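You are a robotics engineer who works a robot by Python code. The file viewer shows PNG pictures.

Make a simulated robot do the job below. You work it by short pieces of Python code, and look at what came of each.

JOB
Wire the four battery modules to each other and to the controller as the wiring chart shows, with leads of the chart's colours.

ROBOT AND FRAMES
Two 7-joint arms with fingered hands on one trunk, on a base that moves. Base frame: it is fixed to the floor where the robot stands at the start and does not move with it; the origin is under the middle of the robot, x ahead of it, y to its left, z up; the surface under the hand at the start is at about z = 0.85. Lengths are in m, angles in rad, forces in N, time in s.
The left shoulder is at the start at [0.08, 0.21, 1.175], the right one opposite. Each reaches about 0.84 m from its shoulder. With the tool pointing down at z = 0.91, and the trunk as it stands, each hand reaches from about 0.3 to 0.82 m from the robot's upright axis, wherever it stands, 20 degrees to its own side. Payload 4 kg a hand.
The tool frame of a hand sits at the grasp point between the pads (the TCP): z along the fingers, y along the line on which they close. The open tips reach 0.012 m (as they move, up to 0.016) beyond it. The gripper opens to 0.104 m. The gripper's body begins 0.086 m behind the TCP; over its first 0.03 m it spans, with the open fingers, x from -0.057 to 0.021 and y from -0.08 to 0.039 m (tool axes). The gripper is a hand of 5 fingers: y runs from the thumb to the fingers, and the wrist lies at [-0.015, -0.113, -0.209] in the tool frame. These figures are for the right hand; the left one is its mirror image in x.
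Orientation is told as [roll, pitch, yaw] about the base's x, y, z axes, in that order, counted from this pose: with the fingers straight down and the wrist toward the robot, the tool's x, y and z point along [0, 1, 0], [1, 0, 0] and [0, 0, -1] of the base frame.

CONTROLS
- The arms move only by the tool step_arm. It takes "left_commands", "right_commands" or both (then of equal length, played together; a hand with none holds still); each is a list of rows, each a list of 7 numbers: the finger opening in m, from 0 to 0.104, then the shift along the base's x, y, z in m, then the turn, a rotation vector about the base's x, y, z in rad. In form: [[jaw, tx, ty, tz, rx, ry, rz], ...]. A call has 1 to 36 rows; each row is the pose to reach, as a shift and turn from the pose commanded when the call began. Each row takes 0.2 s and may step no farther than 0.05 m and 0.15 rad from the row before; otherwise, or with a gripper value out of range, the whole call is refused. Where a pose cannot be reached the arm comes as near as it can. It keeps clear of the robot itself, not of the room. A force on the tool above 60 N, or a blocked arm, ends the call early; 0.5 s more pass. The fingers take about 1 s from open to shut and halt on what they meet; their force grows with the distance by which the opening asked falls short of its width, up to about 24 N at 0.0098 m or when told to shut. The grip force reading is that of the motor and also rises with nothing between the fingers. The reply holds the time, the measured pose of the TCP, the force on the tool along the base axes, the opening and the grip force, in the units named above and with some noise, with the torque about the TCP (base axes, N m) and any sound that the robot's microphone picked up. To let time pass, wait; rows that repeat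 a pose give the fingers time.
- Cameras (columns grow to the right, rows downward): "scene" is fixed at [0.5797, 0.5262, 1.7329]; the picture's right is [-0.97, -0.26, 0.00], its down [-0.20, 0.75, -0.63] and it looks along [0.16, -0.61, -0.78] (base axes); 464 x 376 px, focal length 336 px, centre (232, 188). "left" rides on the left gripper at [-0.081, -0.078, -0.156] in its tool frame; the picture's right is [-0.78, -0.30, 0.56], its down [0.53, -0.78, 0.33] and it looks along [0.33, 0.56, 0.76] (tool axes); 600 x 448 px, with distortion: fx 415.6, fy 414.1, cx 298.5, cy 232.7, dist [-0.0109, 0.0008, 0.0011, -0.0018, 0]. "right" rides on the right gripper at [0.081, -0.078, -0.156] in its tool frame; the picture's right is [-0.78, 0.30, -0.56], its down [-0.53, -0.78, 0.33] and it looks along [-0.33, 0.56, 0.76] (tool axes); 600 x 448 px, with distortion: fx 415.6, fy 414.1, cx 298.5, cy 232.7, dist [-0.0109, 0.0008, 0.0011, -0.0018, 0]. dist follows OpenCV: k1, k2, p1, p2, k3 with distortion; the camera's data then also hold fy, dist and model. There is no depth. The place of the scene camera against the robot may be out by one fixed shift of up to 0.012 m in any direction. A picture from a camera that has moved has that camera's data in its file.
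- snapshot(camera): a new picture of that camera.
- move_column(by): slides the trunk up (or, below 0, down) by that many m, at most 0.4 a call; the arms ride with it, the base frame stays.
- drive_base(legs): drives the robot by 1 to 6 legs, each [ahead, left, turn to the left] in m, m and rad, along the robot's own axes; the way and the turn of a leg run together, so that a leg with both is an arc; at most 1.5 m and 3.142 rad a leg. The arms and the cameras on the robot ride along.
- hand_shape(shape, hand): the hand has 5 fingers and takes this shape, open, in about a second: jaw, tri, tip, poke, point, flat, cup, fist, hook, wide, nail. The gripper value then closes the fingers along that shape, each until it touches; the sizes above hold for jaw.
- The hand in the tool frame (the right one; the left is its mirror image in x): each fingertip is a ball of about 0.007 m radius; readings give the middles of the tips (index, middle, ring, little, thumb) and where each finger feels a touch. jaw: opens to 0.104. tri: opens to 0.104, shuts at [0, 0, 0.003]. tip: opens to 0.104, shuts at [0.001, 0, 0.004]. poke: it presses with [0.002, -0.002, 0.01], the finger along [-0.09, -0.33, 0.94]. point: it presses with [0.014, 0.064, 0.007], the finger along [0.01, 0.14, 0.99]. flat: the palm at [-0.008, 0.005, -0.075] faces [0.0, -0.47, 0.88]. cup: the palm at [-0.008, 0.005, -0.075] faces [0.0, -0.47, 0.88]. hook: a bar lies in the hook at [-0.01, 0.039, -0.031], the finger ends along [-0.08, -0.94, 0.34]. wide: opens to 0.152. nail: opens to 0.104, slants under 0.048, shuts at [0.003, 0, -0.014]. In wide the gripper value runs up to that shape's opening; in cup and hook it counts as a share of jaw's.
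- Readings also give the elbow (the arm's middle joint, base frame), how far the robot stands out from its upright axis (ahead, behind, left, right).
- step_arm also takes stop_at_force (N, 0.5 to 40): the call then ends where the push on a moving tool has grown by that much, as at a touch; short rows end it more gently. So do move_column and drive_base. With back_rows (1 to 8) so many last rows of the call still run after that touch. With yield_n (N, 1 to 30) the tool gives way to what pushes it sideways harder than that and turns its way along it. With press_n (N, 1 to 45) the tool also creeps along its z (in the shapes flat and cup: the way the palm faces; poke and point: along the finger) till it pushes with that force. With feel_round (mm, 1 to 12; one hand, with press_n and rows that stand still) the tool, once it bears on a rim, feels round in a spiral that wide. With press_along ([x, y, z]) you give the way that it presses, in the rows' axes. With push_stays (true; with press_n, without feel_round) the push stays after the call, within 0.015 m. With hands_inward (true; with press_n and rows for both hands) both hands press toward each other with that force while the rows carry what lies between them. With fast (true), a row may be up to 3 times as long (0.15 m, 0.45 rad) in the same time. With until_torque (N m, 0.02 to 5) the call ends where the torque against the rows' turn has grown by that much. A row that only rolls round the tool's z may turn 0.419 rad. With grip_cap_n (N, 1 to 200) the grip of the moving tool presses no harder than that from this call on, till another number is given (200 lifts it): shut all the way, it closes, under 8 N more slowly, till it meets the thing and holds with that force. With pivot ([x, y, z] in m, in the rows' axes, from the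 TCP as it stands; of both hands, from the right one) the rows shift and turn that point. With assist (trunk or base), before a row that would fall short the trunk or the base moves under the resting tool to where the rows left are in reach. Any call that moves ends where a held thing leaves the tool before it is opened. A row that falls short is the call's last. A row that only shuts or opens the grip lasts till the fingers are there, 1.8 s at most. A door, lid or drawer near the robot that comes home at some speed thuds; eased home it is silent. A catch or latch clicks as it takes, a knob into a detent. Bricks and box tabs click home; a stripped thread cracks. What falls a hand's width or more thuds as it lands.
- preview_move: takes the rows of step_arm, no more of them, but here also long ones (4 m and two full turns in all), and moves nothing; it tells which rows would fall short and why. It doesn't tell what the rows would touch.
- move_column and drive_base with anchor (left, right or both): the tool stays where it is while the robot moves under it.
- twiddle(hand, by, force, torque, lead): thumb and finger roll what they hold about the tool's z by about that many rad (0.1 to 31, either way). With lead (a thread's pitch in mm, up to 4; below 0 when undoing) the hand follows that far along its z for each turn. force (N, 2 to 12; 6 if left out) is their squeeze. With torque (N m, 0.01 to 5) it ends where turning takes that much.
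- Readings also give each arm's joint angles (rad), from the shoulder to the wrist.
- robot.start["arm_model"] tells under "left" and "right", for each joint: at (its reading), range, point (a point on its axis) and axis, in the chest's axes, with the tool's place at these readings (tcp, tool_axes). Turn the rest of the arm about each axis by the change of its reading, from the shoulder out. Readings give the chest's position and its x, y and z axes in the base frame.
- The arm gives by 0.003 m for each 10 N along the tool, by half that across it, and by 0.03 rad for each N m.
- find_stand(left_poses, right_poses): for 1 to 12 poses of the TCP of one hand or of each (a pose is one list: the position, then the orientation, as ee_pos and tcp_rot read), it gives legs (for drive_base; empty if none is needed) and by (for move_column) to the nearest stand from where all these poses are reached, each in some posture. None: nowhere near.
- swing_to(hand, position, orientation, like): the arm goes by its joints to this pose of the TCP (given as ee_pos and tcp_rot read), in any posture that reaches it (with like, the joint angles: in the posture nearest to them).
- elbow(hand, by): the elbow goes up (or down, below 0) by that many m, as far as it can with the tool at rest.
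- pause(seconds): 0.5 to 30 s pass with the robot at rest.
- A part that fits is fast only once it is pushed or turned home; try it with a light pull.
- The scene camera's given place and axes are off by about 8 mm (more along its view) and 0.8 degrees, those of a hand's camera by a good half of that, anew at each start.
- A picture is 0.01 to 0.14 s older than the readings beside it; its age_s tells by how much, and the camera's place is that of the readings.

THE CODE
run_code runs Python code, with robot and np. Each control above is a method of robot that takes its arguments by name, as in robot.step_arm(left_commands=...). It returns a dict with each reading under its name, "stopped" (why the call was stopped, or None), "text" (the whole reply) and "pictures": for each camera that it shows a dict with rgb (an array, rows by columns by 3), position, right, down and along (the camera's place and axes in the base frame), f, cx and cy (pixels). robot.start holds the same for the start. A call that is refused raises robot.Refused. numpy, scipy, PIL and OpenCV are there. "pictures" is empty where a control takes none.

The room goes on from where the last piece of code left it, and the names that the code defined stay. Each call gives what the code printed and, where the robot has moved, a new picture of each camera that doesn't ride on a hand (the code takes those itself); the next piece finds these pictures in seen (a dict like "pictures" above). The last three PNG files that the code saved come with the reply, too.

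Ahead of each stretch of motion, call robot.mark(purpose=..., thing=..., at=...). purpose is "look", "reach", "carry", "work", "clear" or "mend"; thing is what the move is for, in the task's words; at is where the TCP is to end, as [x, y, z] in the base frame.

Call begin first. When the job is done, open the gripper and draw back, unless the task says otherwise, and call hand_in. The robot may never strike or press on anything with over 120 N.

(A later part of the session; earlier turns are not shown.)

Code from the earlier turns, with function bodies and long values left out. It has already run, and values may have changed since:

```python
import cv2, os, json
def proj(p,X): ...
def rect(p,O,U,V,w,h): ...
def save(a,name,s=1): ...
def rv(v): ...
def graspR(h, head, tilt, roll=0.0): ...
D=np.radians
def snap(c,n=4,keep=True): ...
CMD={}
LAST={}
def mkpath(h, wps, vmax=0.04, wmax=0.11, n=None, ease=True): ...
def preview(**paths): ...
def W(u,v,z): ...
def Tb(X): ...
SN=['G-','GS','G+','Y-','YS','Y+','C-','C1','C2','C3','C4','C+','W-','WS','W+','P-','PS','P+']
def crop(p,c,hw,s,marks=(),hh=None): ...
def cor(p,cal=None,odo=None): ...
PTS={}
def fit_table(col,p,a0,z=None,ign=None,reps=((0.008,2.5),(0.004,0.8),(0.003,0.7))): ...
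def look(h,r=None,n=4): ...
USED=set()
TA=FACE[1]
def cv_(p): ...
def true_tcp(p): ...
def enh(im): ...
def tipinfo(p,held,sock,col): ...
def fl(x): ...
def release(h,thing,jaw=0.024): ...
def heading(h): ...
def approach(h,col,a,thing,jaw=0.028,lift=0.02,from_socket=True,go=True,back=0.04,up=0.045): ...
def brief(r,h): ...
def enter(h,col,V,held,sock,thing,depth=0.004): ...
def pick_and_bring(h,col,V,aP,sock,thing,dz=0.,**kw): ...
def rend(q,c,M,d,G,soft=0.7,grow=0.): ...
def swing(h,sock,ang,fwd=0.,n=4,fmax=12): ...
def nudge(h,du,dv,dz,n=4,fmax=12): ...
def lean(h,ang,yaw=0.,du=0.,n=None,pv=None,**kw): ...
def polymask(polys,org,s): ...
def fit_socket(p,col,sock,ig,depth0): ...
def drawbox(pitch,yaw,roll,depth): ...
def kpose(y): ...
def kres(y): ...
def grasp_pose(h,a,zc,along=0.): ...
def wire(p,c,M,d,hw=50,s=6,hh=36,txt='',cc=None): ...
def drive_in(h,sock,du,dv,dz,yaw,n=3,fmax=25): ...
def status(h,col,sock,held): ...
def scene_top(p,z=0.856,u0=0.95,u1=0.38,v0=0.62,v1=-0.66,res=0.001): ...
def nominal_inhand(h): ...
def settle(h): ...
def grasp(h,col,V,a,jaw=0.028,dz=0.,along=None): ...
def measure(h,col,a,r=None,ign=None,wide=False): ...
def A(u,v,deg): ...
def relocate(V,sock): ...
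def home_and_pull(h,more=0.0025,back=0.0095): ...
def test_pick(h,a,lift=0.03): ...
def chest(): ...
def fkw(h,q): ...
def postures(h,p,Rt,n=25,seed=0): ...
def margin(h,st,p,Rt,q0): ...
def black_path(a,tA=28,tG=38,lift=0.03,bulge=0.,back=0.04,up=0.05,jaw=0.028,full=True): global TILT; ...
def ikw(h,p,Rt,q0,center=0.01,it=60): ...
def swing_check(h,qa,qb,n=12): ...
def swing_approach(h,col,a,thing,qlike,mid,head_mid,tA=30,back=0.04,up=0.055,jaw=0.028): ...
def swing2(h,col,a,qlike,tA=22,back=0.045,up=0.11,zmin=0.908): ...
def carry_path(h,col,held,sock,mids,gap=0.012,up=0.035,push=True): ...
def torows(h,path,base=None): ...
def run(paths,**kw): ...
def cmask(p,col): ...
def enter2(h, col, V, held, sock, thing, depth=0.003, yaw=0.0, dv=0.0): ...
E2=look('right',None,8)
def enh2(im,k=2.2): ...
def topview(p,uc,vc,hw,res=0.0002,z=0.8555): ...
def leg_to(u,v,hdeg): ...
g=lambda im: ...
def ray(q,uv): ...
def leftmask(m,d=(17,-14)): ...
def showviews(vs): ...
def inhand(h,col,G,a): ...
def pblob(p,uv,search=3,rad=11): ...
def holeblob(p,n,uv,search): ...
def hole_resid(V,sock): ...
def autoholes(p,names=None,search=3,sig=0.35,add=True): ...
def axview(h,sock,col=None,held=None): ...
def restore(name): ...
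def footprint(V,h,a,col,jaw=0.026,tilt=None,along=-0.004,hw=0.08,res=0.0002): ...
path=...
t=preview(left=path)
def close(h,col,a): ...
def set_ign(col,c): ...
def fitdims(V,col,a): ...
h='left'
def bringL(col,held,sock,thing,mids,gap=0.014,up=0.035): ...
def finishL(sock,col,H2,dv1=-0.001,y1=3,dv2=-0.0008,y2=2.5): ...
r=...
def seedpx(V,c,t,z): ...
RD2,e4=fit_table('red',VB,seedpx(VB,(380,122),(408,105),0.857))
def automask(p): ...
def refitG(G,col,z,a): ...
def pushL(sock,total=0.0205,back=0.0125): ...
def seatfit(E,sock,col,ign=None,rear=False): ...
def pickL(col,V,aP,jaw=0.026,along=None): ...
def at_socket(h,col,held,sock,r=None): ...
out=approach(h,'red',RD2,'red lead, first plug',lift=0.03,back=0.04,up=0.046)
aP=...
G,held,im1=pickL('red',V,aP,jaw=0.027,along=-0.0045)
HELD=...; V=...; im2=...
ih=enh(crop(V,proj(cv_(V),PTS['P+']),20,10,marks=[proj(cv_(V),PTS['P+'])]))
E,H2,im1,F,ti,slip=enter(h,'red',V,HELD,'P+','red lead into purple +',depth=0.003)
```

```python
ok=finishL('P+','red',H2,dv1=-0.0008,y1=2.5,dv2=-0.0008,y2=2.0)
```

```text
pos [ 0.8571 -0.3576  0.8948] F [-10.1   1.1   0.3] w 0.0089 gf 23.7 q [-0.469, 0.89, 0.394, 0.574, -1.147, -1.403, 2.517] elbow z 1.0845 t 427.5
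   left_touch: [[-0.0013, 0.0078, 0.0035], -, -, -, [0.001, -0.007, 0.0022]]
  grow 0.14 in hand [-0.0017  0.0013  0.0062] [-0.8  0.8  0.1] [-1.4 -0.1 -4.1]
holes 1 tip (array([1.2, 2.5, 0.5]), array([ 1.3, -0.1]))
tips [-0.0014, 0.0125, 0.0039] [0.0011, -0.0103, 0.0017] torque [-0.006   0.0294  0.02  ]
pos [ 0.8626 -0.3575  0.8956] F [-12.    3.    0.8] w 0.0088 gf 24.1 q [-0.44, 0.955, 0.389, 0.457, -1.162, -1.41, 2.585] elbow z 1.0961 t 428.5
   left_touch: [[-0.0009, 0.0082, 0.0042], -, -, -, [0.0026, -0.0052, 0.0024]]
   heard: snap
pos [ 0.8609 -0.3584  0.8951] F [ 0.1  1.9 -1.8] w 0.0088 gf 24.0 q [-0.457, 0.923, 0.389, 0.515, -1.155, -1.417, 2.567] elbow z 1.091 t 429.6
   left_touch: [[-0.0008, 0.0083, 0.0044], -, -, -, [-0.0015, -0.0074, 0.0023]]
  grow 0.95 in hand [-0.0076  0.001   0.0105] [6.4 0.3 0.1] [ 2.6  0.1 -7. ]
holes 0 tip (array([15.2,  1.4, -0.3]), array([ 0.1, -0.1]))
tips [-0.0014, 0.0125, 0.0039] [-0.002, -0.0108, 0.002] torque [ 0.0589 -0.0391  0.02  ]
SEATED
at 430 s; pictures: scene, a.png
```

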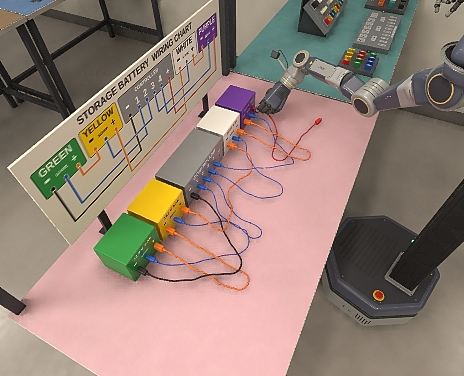

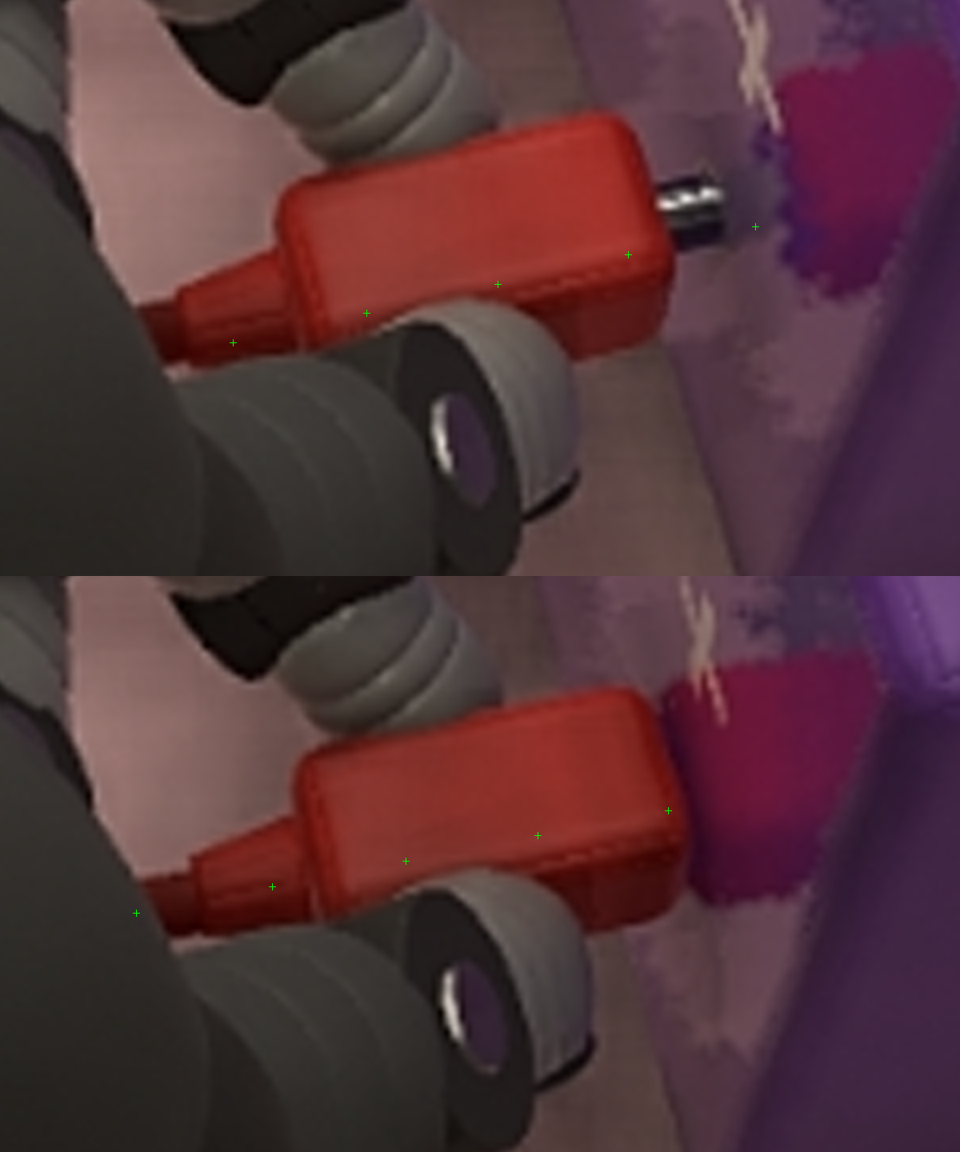

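```python
p=snap('scene',8); a,e=fit_table('red',p,A(0.635,-0.44,-100)); print(Tb(np.r_[a[:2],0]),np.degrees(a[2]-TA),e); a[:2]+=W(0,0.005,0)[:2]; a[2]-=D(2)
release(h,'red lead in purple +',0.024)
out=approach(h,'red',a,'red lead, second plug',lift=0.03,back=0.04,up=0.046)
if out: V,aP=out; save(footprint(V,h,aP,'red'),'b.png')
```

```text
[ 0.6366 -0.4397  0.    ] -105.65645987594975 0.16905115015643918
21 every row is in reach
pos [ 0.648  -0.3941  0.9083] F [ 0.6  0.9 -0.4] w 0.0249 gf 0.0 q [-0.417, 0.077, 0.492, 1.737, 0.567, -1.225, 0.077] elbow z 0.9901 t 436.3
holes 0 None
plug [ 0.6343 -0.4354] -107.43076984398638 moved [-2.3 -0.2  0.2] err 0.112
at 436 s; pictures: scene, a.png, b.png
```

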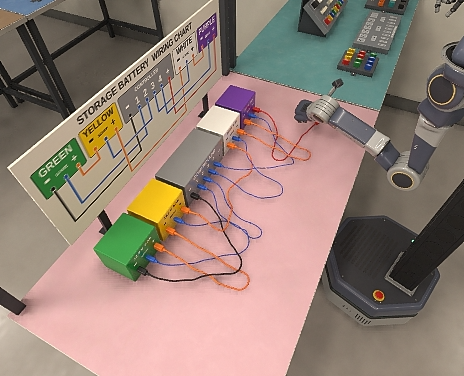

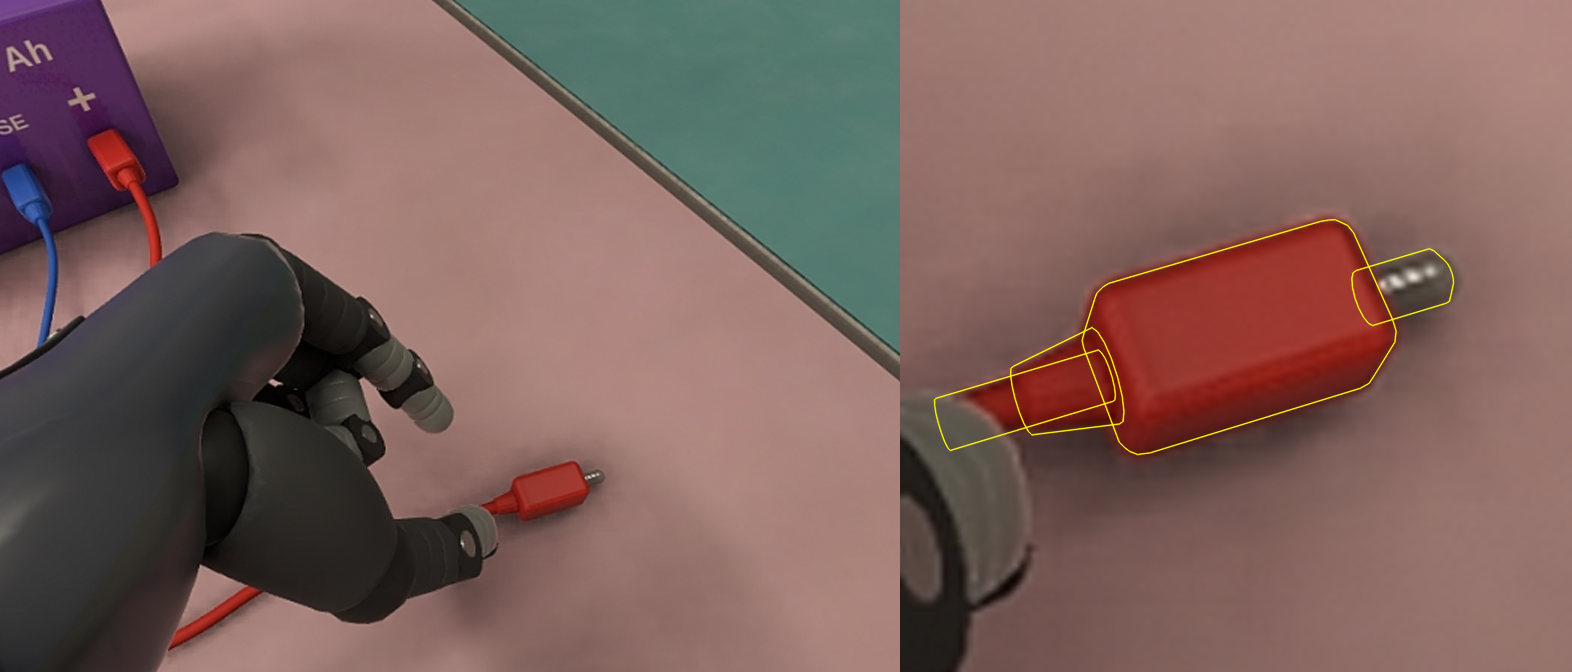

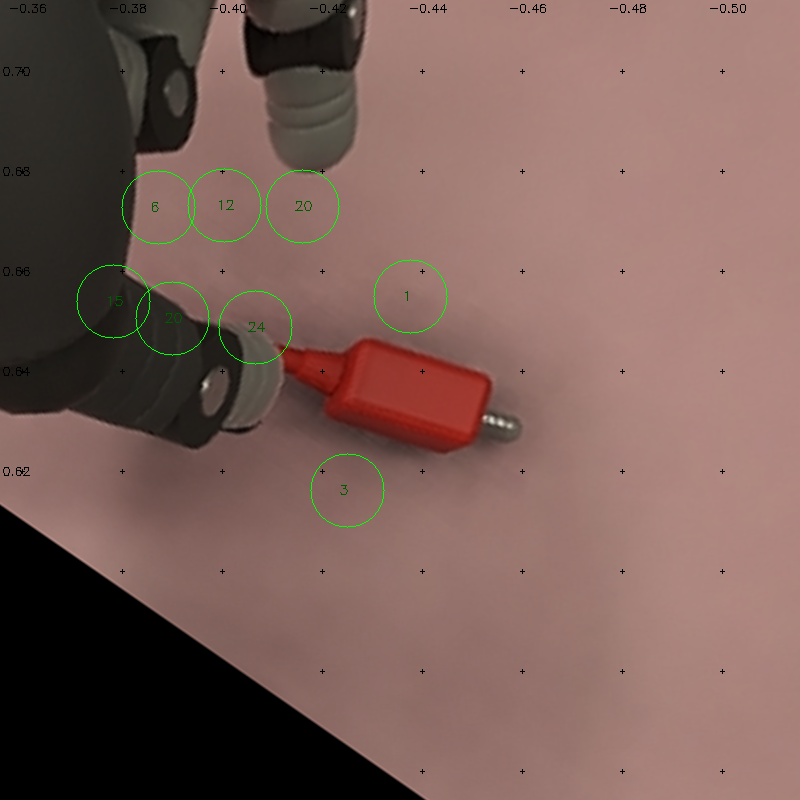

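```python
G,held,im1=pickL('red',V,aP,jaw=0.026,along=-0.0045)
assert 0.005<LAST['left_grip_width']<0.0145
V,HELD,im2=bringL('red',held,'C+','red lead to controller +',[(0.54,-0.30,0.91,-112,36),(0.545,-0.13,0.92,-90,36),(0.66,-0.07,0.955,-45,36),(0.765,-0.076,0.945,-12,36)],gap=0.014)
if V is not None: save(V['rgb'],'a.png',1.5); save(np.hstack([im1,im2]),'b.png'); p=snap('scene',6); save(scene_top(p),'c.png')
else: save(im1,'b.png')
```

```text
pos [ 0.6369 -0.4282  0.8625] F [ 0.3 -0.   0.1] w 0.0091 gf 11.1 q [-0.49, 0.03, 0.419, 1.62, 0.545, -1.007, 0.131] elbow z 0.9854 t 438.8
   left_touch: [[-0.0016, 0.0073, 0.0051], -, -, -, [-0.0009, -0.008, 0.0034]]
z 0.8615 0.8616
  grow 0.99   grow 0.99 in hand [-0.0028  0.0003  0.0076] tips in plug frame [-0.0032  0.0107  0.0015] [-0.006  -0.0122  0.0025]
26 every row is in reach
pos [ 0.836  -0.0768  0.8944] F [-0.6  0.9 -0.6] w 0.0076 gf 10.9 q [-0.154, 0.44, 0.571, 1.307, -0.843, -1.094, 1.805] elbow z 1.0088 t 444.9
   left_touch: [[-0.0013, 0.0076, 0.0038], -, -, -, [-0.0001, -0.0069, 0.0031]]
([], None)
  grow 0.75 in hand [-0.0026  0.0004  0.0075] [-0.2  0.1 -0. ] [-0.5  0.  -2.7]
tip (array([-15.4,  -0.3,  -0.9]), array([-0.6,  0. ]))
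at 447 s; pictures: scene, a.png, b.png, c.png
```

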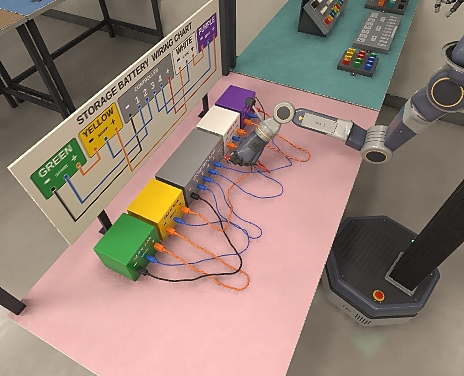

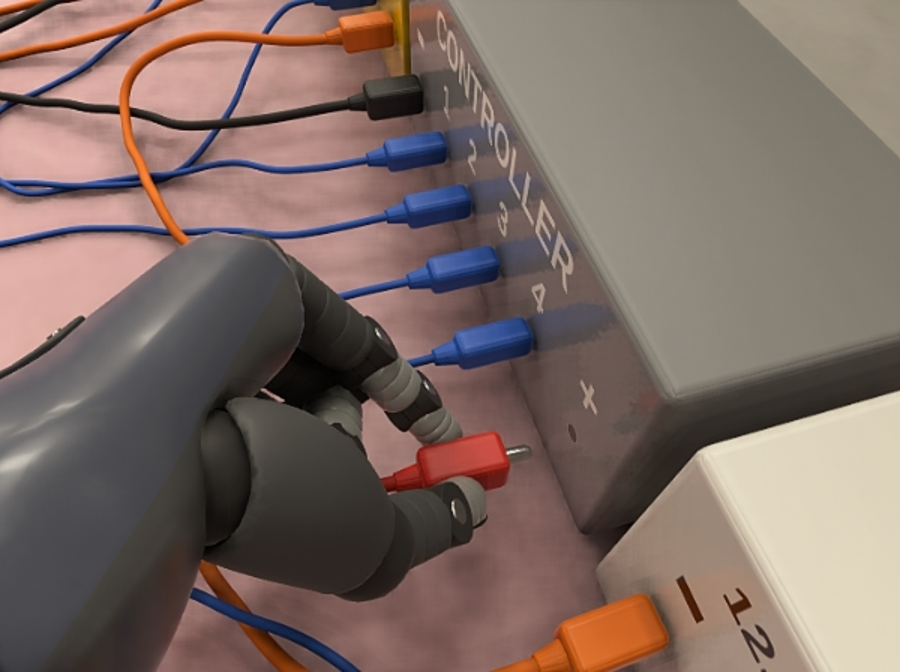

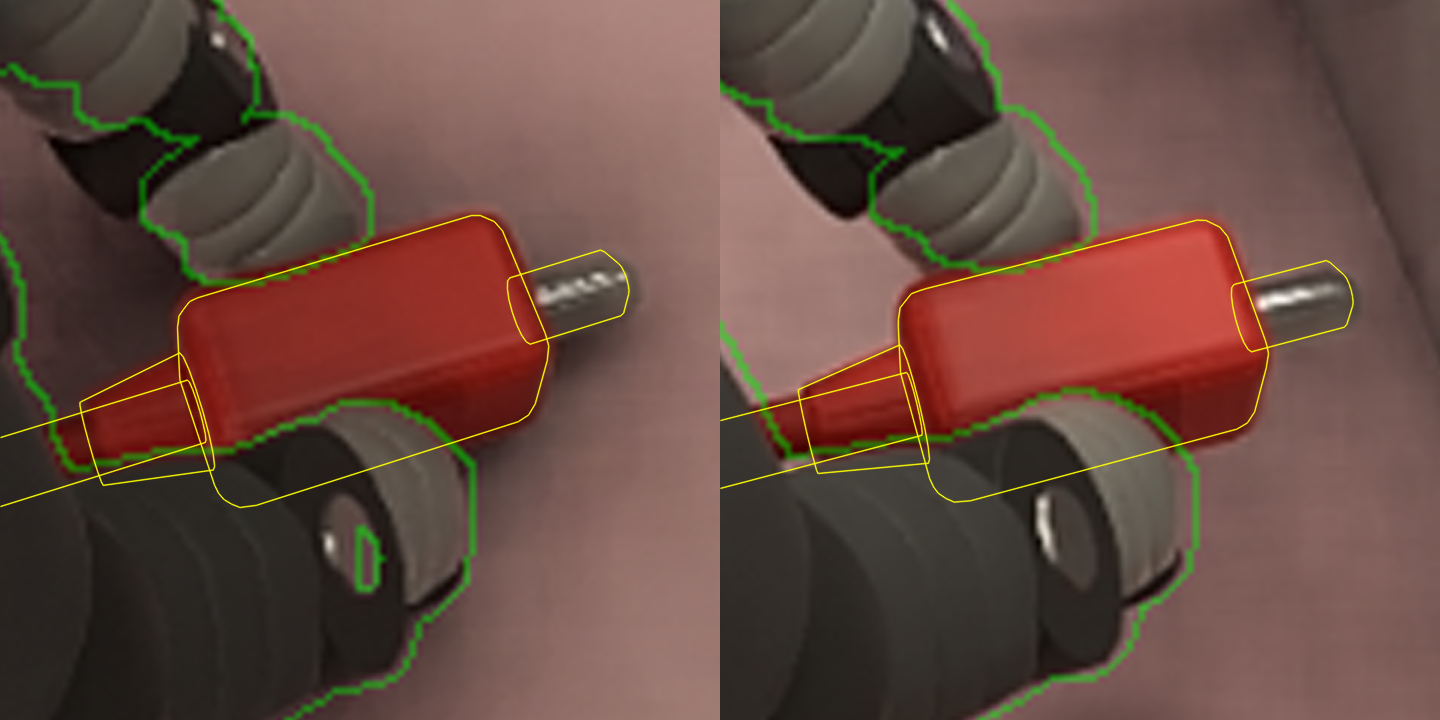

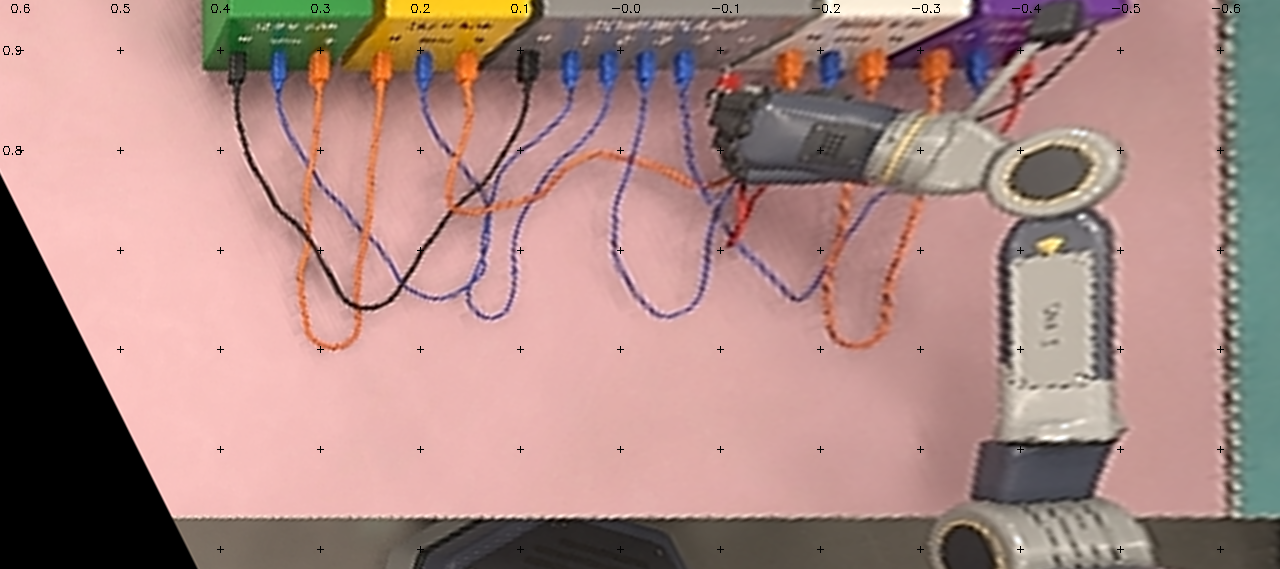

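```python
relocate(V,'C+'); print(tipinfo(V,HELD,'C+','red'),Tb(true_tcp(V)[0]),Tb(CMD[h][0]))
ih=enh(crop(V,proj(cv_(V),PTS['C+']),20,10,marks=[proj(cv_(V),PTS['C+'])])); save(ih,'b.png')
assert 'v' in V
E,H2,im1,F,ti,slip=enter(h,'red',V,HELD,'C+','red lead into controller +',depth=0.003)
save(axview(h,'C+','red',H2),'a.png',0.8); print(F,slip)
```

```text
target hole [-0.4 -2.1] 0.31 36
view offset [-0.4 -1.4 -0.6 -0.   0.1 -0.2] left [0.  0.2]
(array([-15.5,  -1.2,  -1.3]), array([-0.6,  0. ])) [ 0.8358 -0.0785  0.893 ] [ 0.837  -0.0775  0.8942]
pos [ 0.8543 -0.0742  0.8984] F [-2.2 -0.2  0.1] w 0.0075 gf 22.3 q [-0.117, 0.51, 0.564, 1.22, -0.88, -1.077, 1.815] elbow z 1.0202 t 449.3
   left_touch: [[-0.001, 0.0079, 0.0039], -, -, -, [0.0, -0.007, 0.0038]]
  grow 0.52 in hand [-0.002   0.0005  0.0071] [-0.7  0.1  0. ] [-1.3  0.2 -3.2]
tip (array([2.2, 1.8, 2.4]), array([-3.2, -0.2]))
  grow 0.46 in hand [-0.0019  0.0005  0.007 ] [-0.1 -0.1 -0. ] [-1.1  0.2  0.2]
holes 0 tip (array([2.1, 1.8, 2.4]), array([-3. , -0.4]))
tips [-0.0009, 0.0122, 0.0046] [-0.0007, -0.0124, 0.0031] torque [-0.0176 -0.0138  0.02  ]
[-2.1959 -0.2407  0.1   ] -0.0007373862495470931
at 449 s; pictures: scene, b.png, a.png
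```

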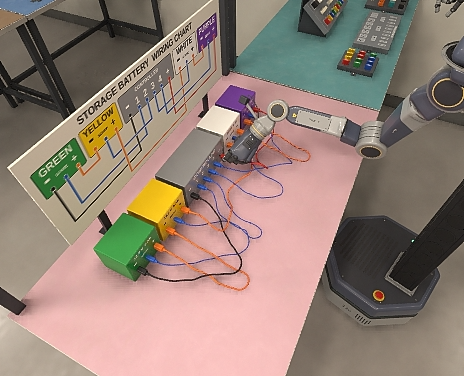

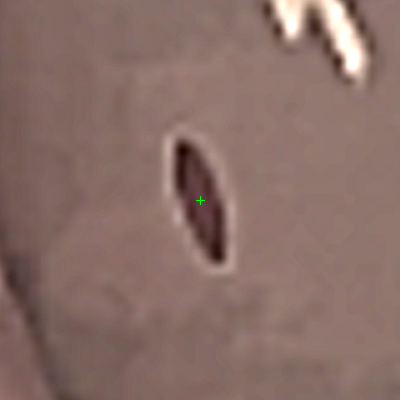

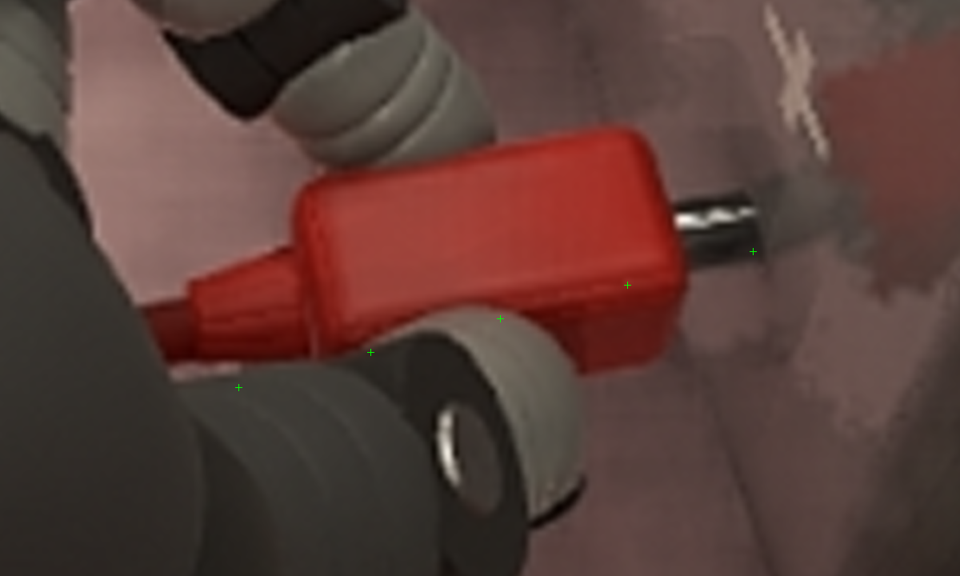

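```python
ok=finishL('C+','red',H2,dv1=-0.002,y1=4.5,dv2=-0.0008,y2=2.5)
```

```text
pos [ 0.8577 -0.0767  0.8963] F [-8.8  1.1  1.7] w 0.0069 gf 24.1 q [-0.122, 0.559, 0.557, 1.147, -0.969, -1.126, 1.93] elbow z 1.0243 t 450.4
   left_touch: [[-0.0002, 0.0082, 0.0032], -, -, -, [0.0016, -0.0063, 0.003]]
  grow 0.0 in hand [-0.0013  0.001   0.0065] [-0.9  0.4  0. ] [-1.3  0.2 -2.4]
holes 0 tip (array([4.5, 1.5, 1.4]), array([-0.9, -0.6]))
tips [-0.0016, 0.0119, 0.0043] [0.0026, -0.0111, 0.0022] torque [-0.0078 -0.0118  0.07  ]
pos [ 0.8632 -0.0772  0.8965] F [-9.9  2.2  1.7] w 0.0066 gf 24.3 q [-0.112, 0.602, 0.553, 1.086, -1.009, -1.148, 1.988] elbow z 1.0285 t 451.4
   left_touch: [[0.0, 0.0086, 0.0038], -, -, -, [0.0038, -0.0059, 0.0016]]
   heard: snap
pos [ 0.8612 -0.0785  0.8956] F [1.6 2.2 0.8] w 0.0066 gf 23.8 q [-0.124, 0.579, 0.553, 1.117, -1.0, -1.148, 1.988] elbow z 1.0283 t 452.6
   left_touch: [[-0.0017, 0.0074, 0.0047], -, -, -, [0.0018, -0.0072, 0.0028]]
  grow 0.12 in hand [-0.0023  0.0008  0.0072] [0.3 0.4 0.1] [-1.3  0.2 -2. ]
holes 0 tip (array([ 9.2,  1.5, -0.4]), array([ 1.9, -0.3]))
tips [-0.0016, 0.0119, 0.0043] [0.0007, -0.0115, 0.0018] torque [ 0.0216 -0.0058  0.05  ]
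SEATED
at 453 s; pictures: scene, a.png
```

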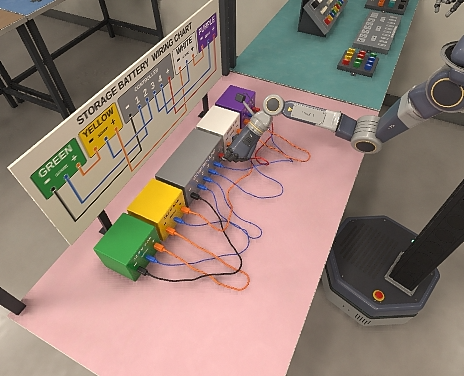

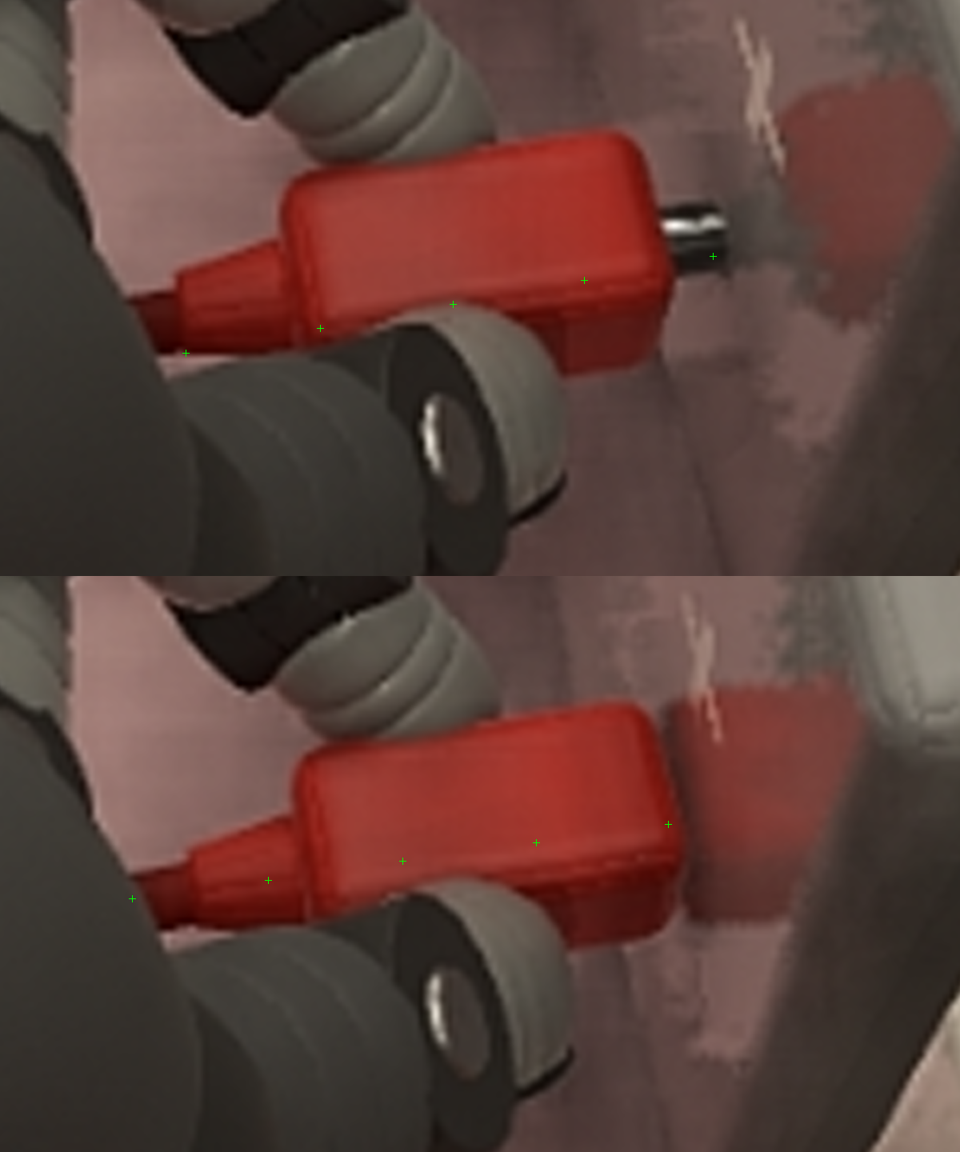

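```python
release(h,'red lead in controller +',0.024)
E1=look(h,None,5)
p0,Ra=CMD[h]; park=W(0.47,-0.06,1.13); Rp=rv(W(0,1,0)*D(-14))@graspR(h,TA+D(-78),D(22))
wps=[(p0+W(-0.024,0,0.04),Ra,0.024),(W(0.68,-0.07,1.05),graspR(h,TA+D(-35),D(30)),0.05),(park,Rp,0.09)]
path=mkpath(h,wps,vmax=0.038); t=preview(left=path); print(len(path),t.split('\n')[0]); assert 'every row' in t
robot.mark(purpose="clear",thing="wired modules",at=fl(park))
pr=[(CMD['right'][0],CMD['right'][1],j) for j in np.linspace(0.03,0.09,len(path))]
r=run({h:path,'right':pr}); brief(r,h); brief(r,'right')
E2=look(h,r,6); p=snap('scene',12)
save(E2['rgb'],'a.png',2.2); save(scene_top(p),'b.png'); save(p['rgb'],'c.png',2.6)
```

```text
17 left hand would fall short: row 15, 16, 17 (row 15: joint 1, 6 at its end (1 is at the shoulder); short by 0.015 m and 0.052 rad; another posture of the arm reaches the last pose; with assist the robot looks for a place from which the rows are in reach)
Traceback (most recent call last):
  File "code179", line 5, in <module>
    path=mkpath(h,wps,vmax=0.038); t=preview(left=path); print(len(path),t.split('\n')[0]); assert 'every row' in t
                                                                                                   ^^^^^^^^^^^^^^^^
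AssertionError
at 454 s; pictures: scene
```

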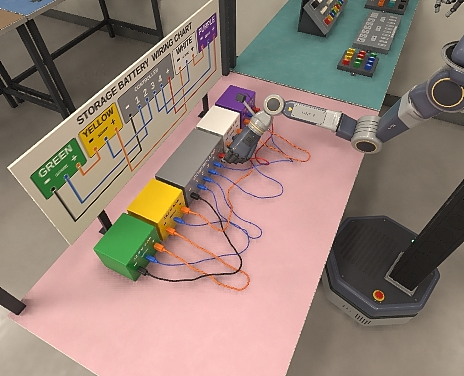

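```python
for pk,pit,hdg in (((0.50,-0.05,1.09),-24,-80),((0.52,-0.03,1.08),-20,-80),((0.54,-0.02,1.06),-20,-75)):
    park=W(*pk); Rp=rv(W(0,1,0)*D(pit))@graspR(h,TA+D(hdg),D(24))
    wps=[(p0+W(-0.024,0,0.04),Ra,0.024),(W(0.69,-0.065,1.02),rv(W(0,1,0)*D(-6))@graspR(h,TA+D(-35),D(30)),0.05),(park,Rp,0.09)]
    path=mkpath(h,wps,vmax=0.038); t=preview(left=path); print(len(path),t.split('\n')[0][:120])
    if 'every row' in t: break
assert 'every row' in t
robot.mark(purpose="clear",thing="wired modules",at=fl(park))
pr=[(CMD['right'][0],CMD['right'][1],j) for j in np.linspace(0.03,0.09,len(path))]
r=run({h:path,'right':pr}); brief(r,h); brief(r,'right')
E2=look(h,r,6); p=snap('scene',12)
save(E2['rgb'],'a.png',2.2); save(scene_top(p),'b.png'); save(p['rgb'],'c.png',2.6)
```

```text
17 every row is in reach
pos [ 0.501  -0.0506  1.0886] F [0.6 0.4 0. ] w 0.0898 gf 0.1 q [0.112, -0.429, 1.553, 2.288, 1.616, -1.599, -0.382] elbow z 1.0126 t 458.6
pos [ 0.3522 -0.8506  1.159 ] F [-0.   0.2  0.3] w 0.0906 gf 0.0 q [1.648, 0.901, -0.506, 1.995, 1.299, -2.002, 0.143] elbow z 1.0912 t 458.6
at 459 s; pictures: scene, a.png, b.png, c.png
```

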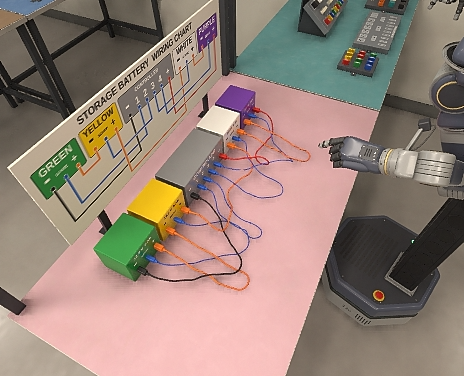

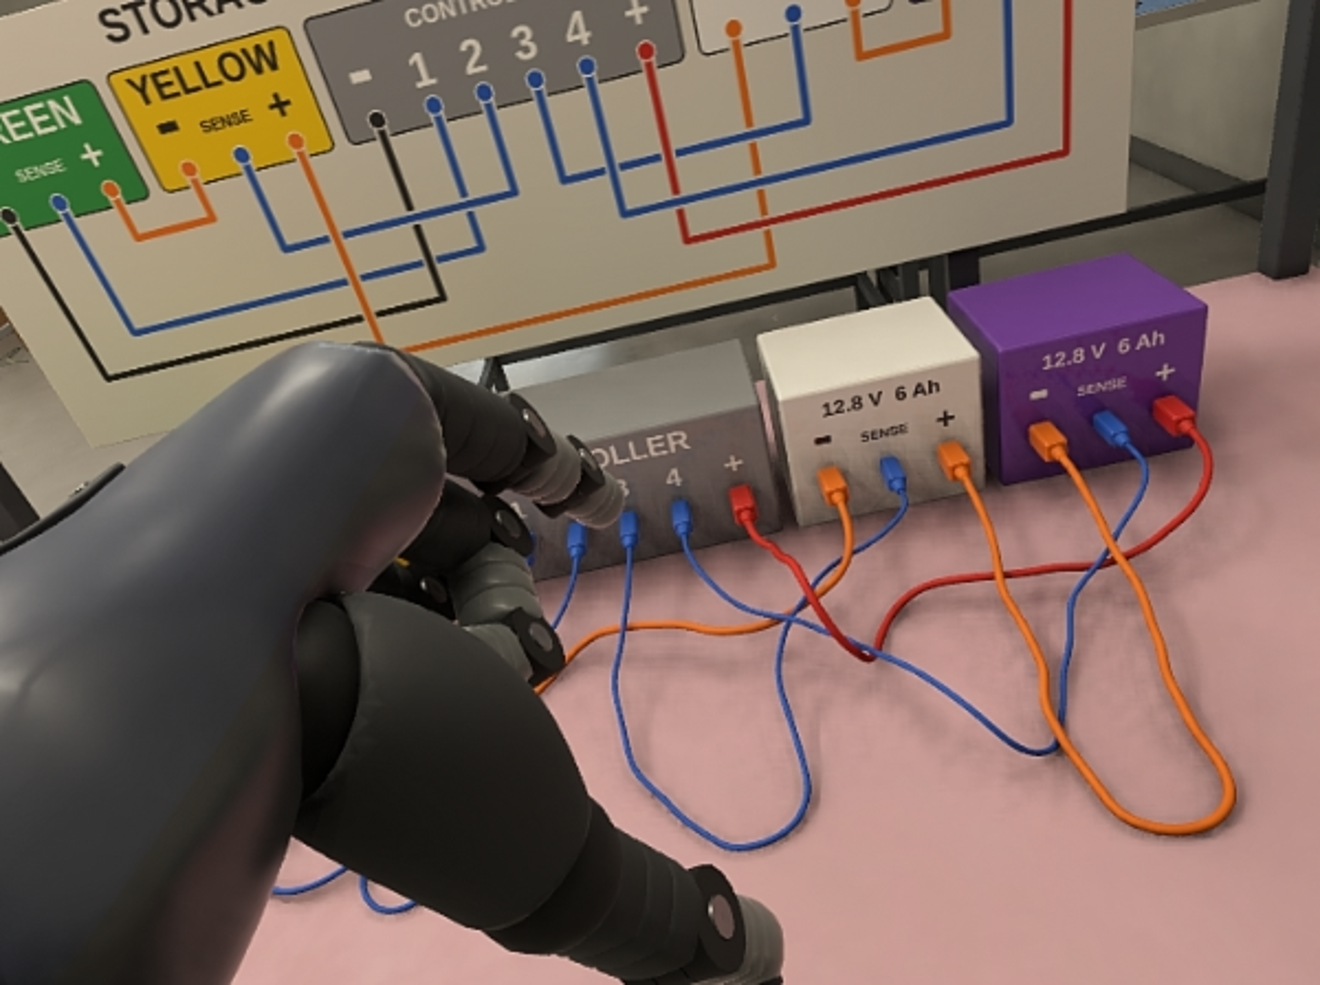

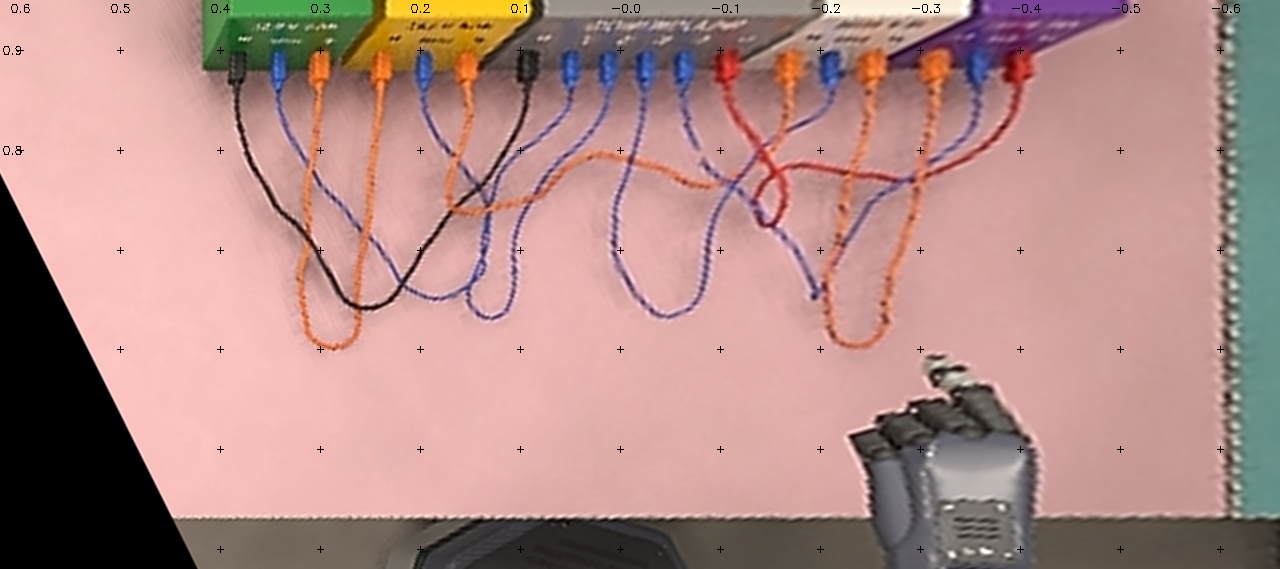

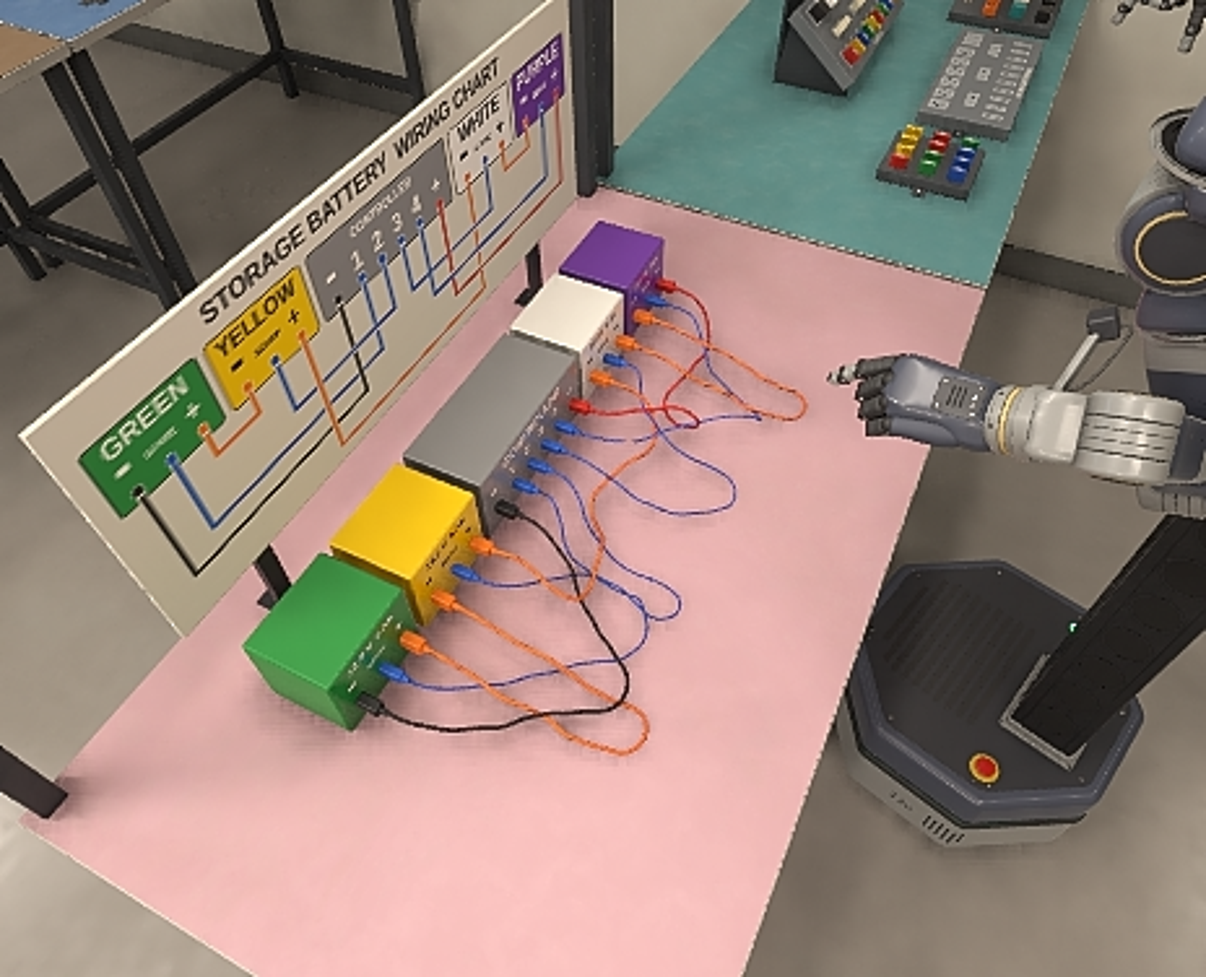

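```python
p=snap('scene',24); q=cor(p); res=0.0005
im=rect(q,W(0.91,0.43,0.8895),W(0,-res,0),W(-res,0,0),int(0.82/res),int(0.11/res)).copy()
for u in (0.8803,0.853): cv2.line(im,(0,int((0.91-u)/res)),(im.shape[1],int((0.91-u)/res)),(0,255,0),1)
for n in SN: cv2.putText(im,n,(int((0.43-Tb(PTS[n])[1])/res)-10,210),0,0.5,(0,0,0),1)
save(im,'a.png')
s0=robot.start['pictures']['scene']['rgb']
df=np.abs(cv2.GaussianBlur(s0,(0,0),1).astype(int)-cv2.GaussianBlur(p['rgb'],(0,0),1)).max(2)
save(np.hstack([s0,p['rgb'],np.repeat(np.clip(df*4,0,255).astype(np.uint8)[...,None],3,2)]),'b.png',1.15)
save(enh(crop(E1,(320,230),200,2.6,hh=218)),'c.png'); print(sorted(USED),len(USED))
```

```text
['C+', 'C-', 'C1', 'C2', 'C3', 'C4', 'G+', 'G-', 'GS', 'P+', 'P-', 'PS', 'W+', 'W-', 'WS', 'Y+', 'Y-', 'YS'] 18
at 459 s; pictures: a.png, b.png, c.png
```

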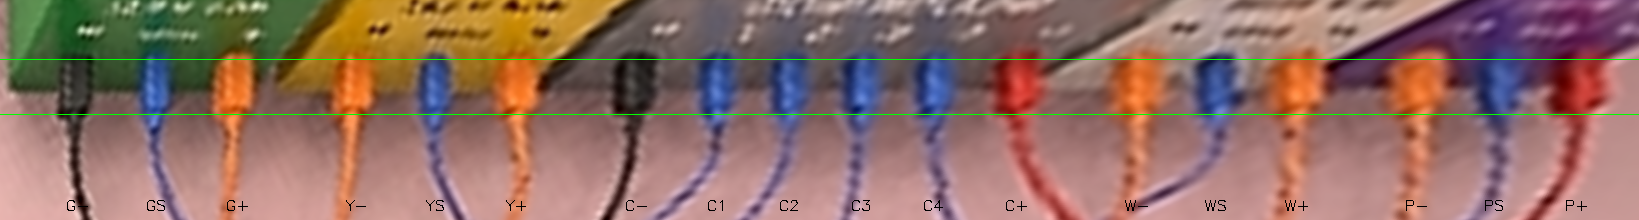

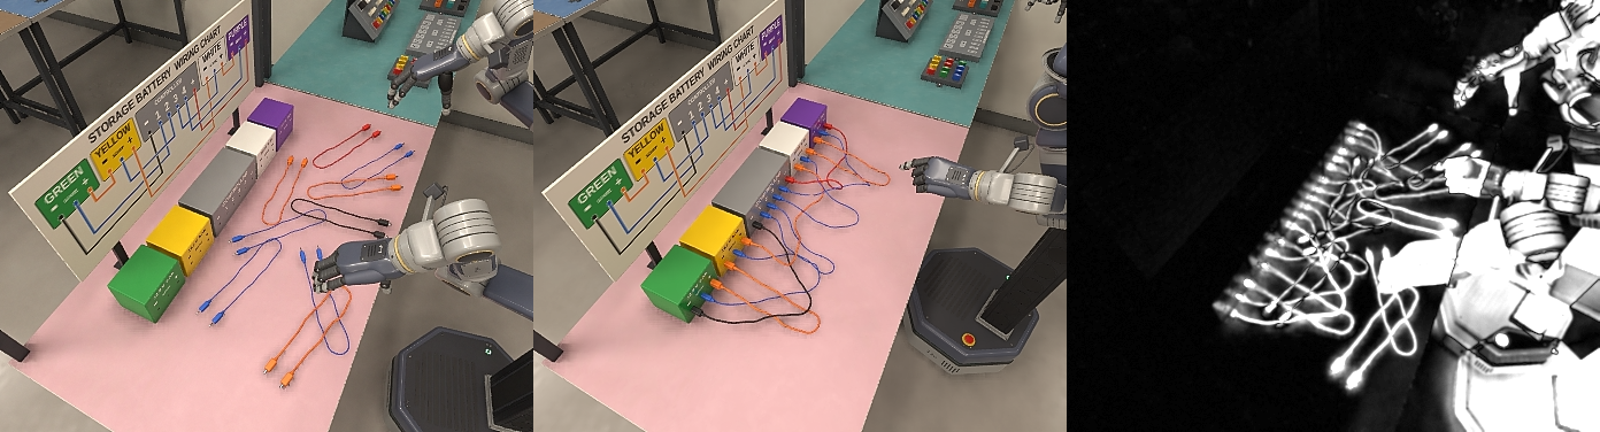

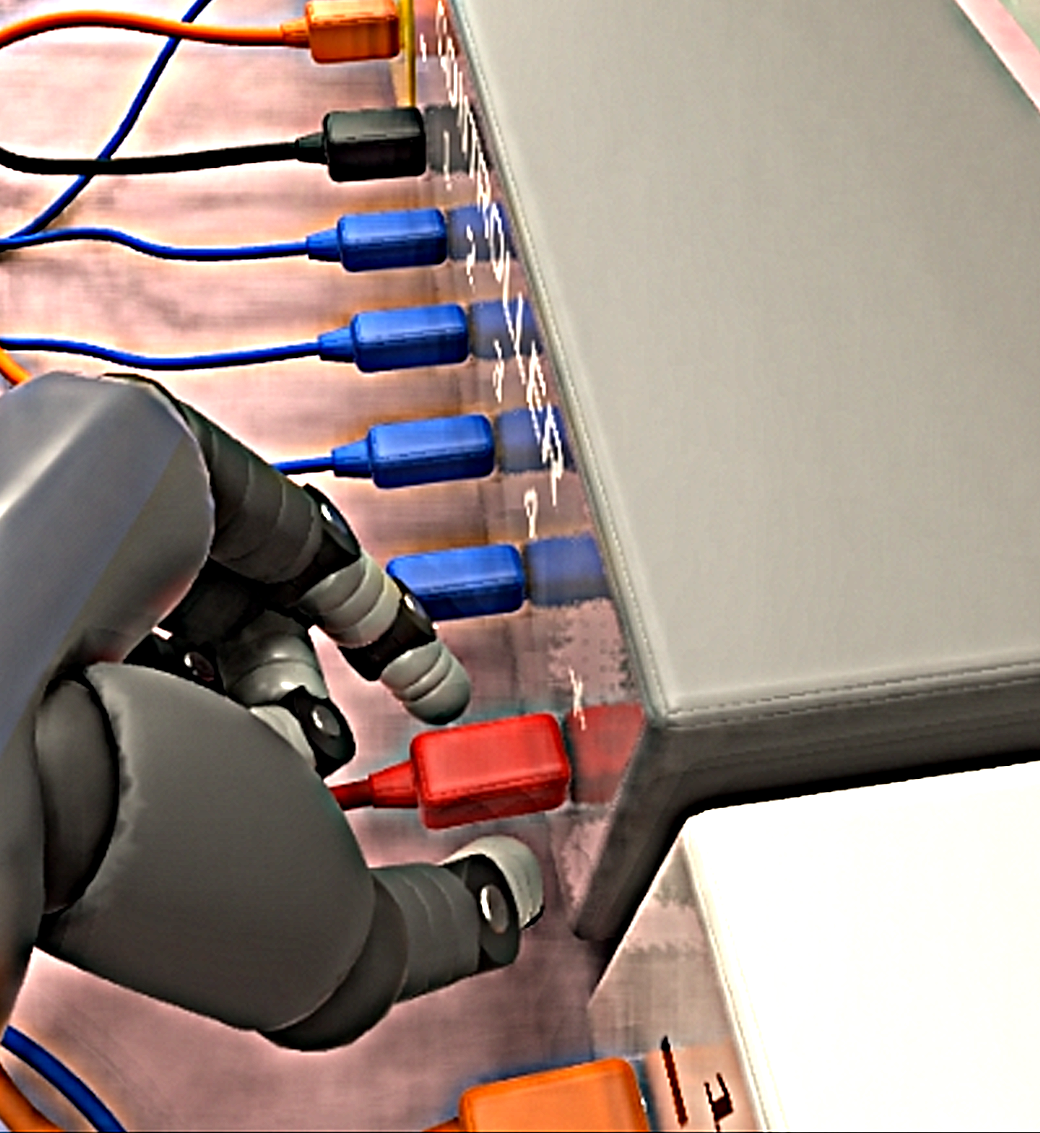

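Request:
hand_in()

```text
Handed in.
```

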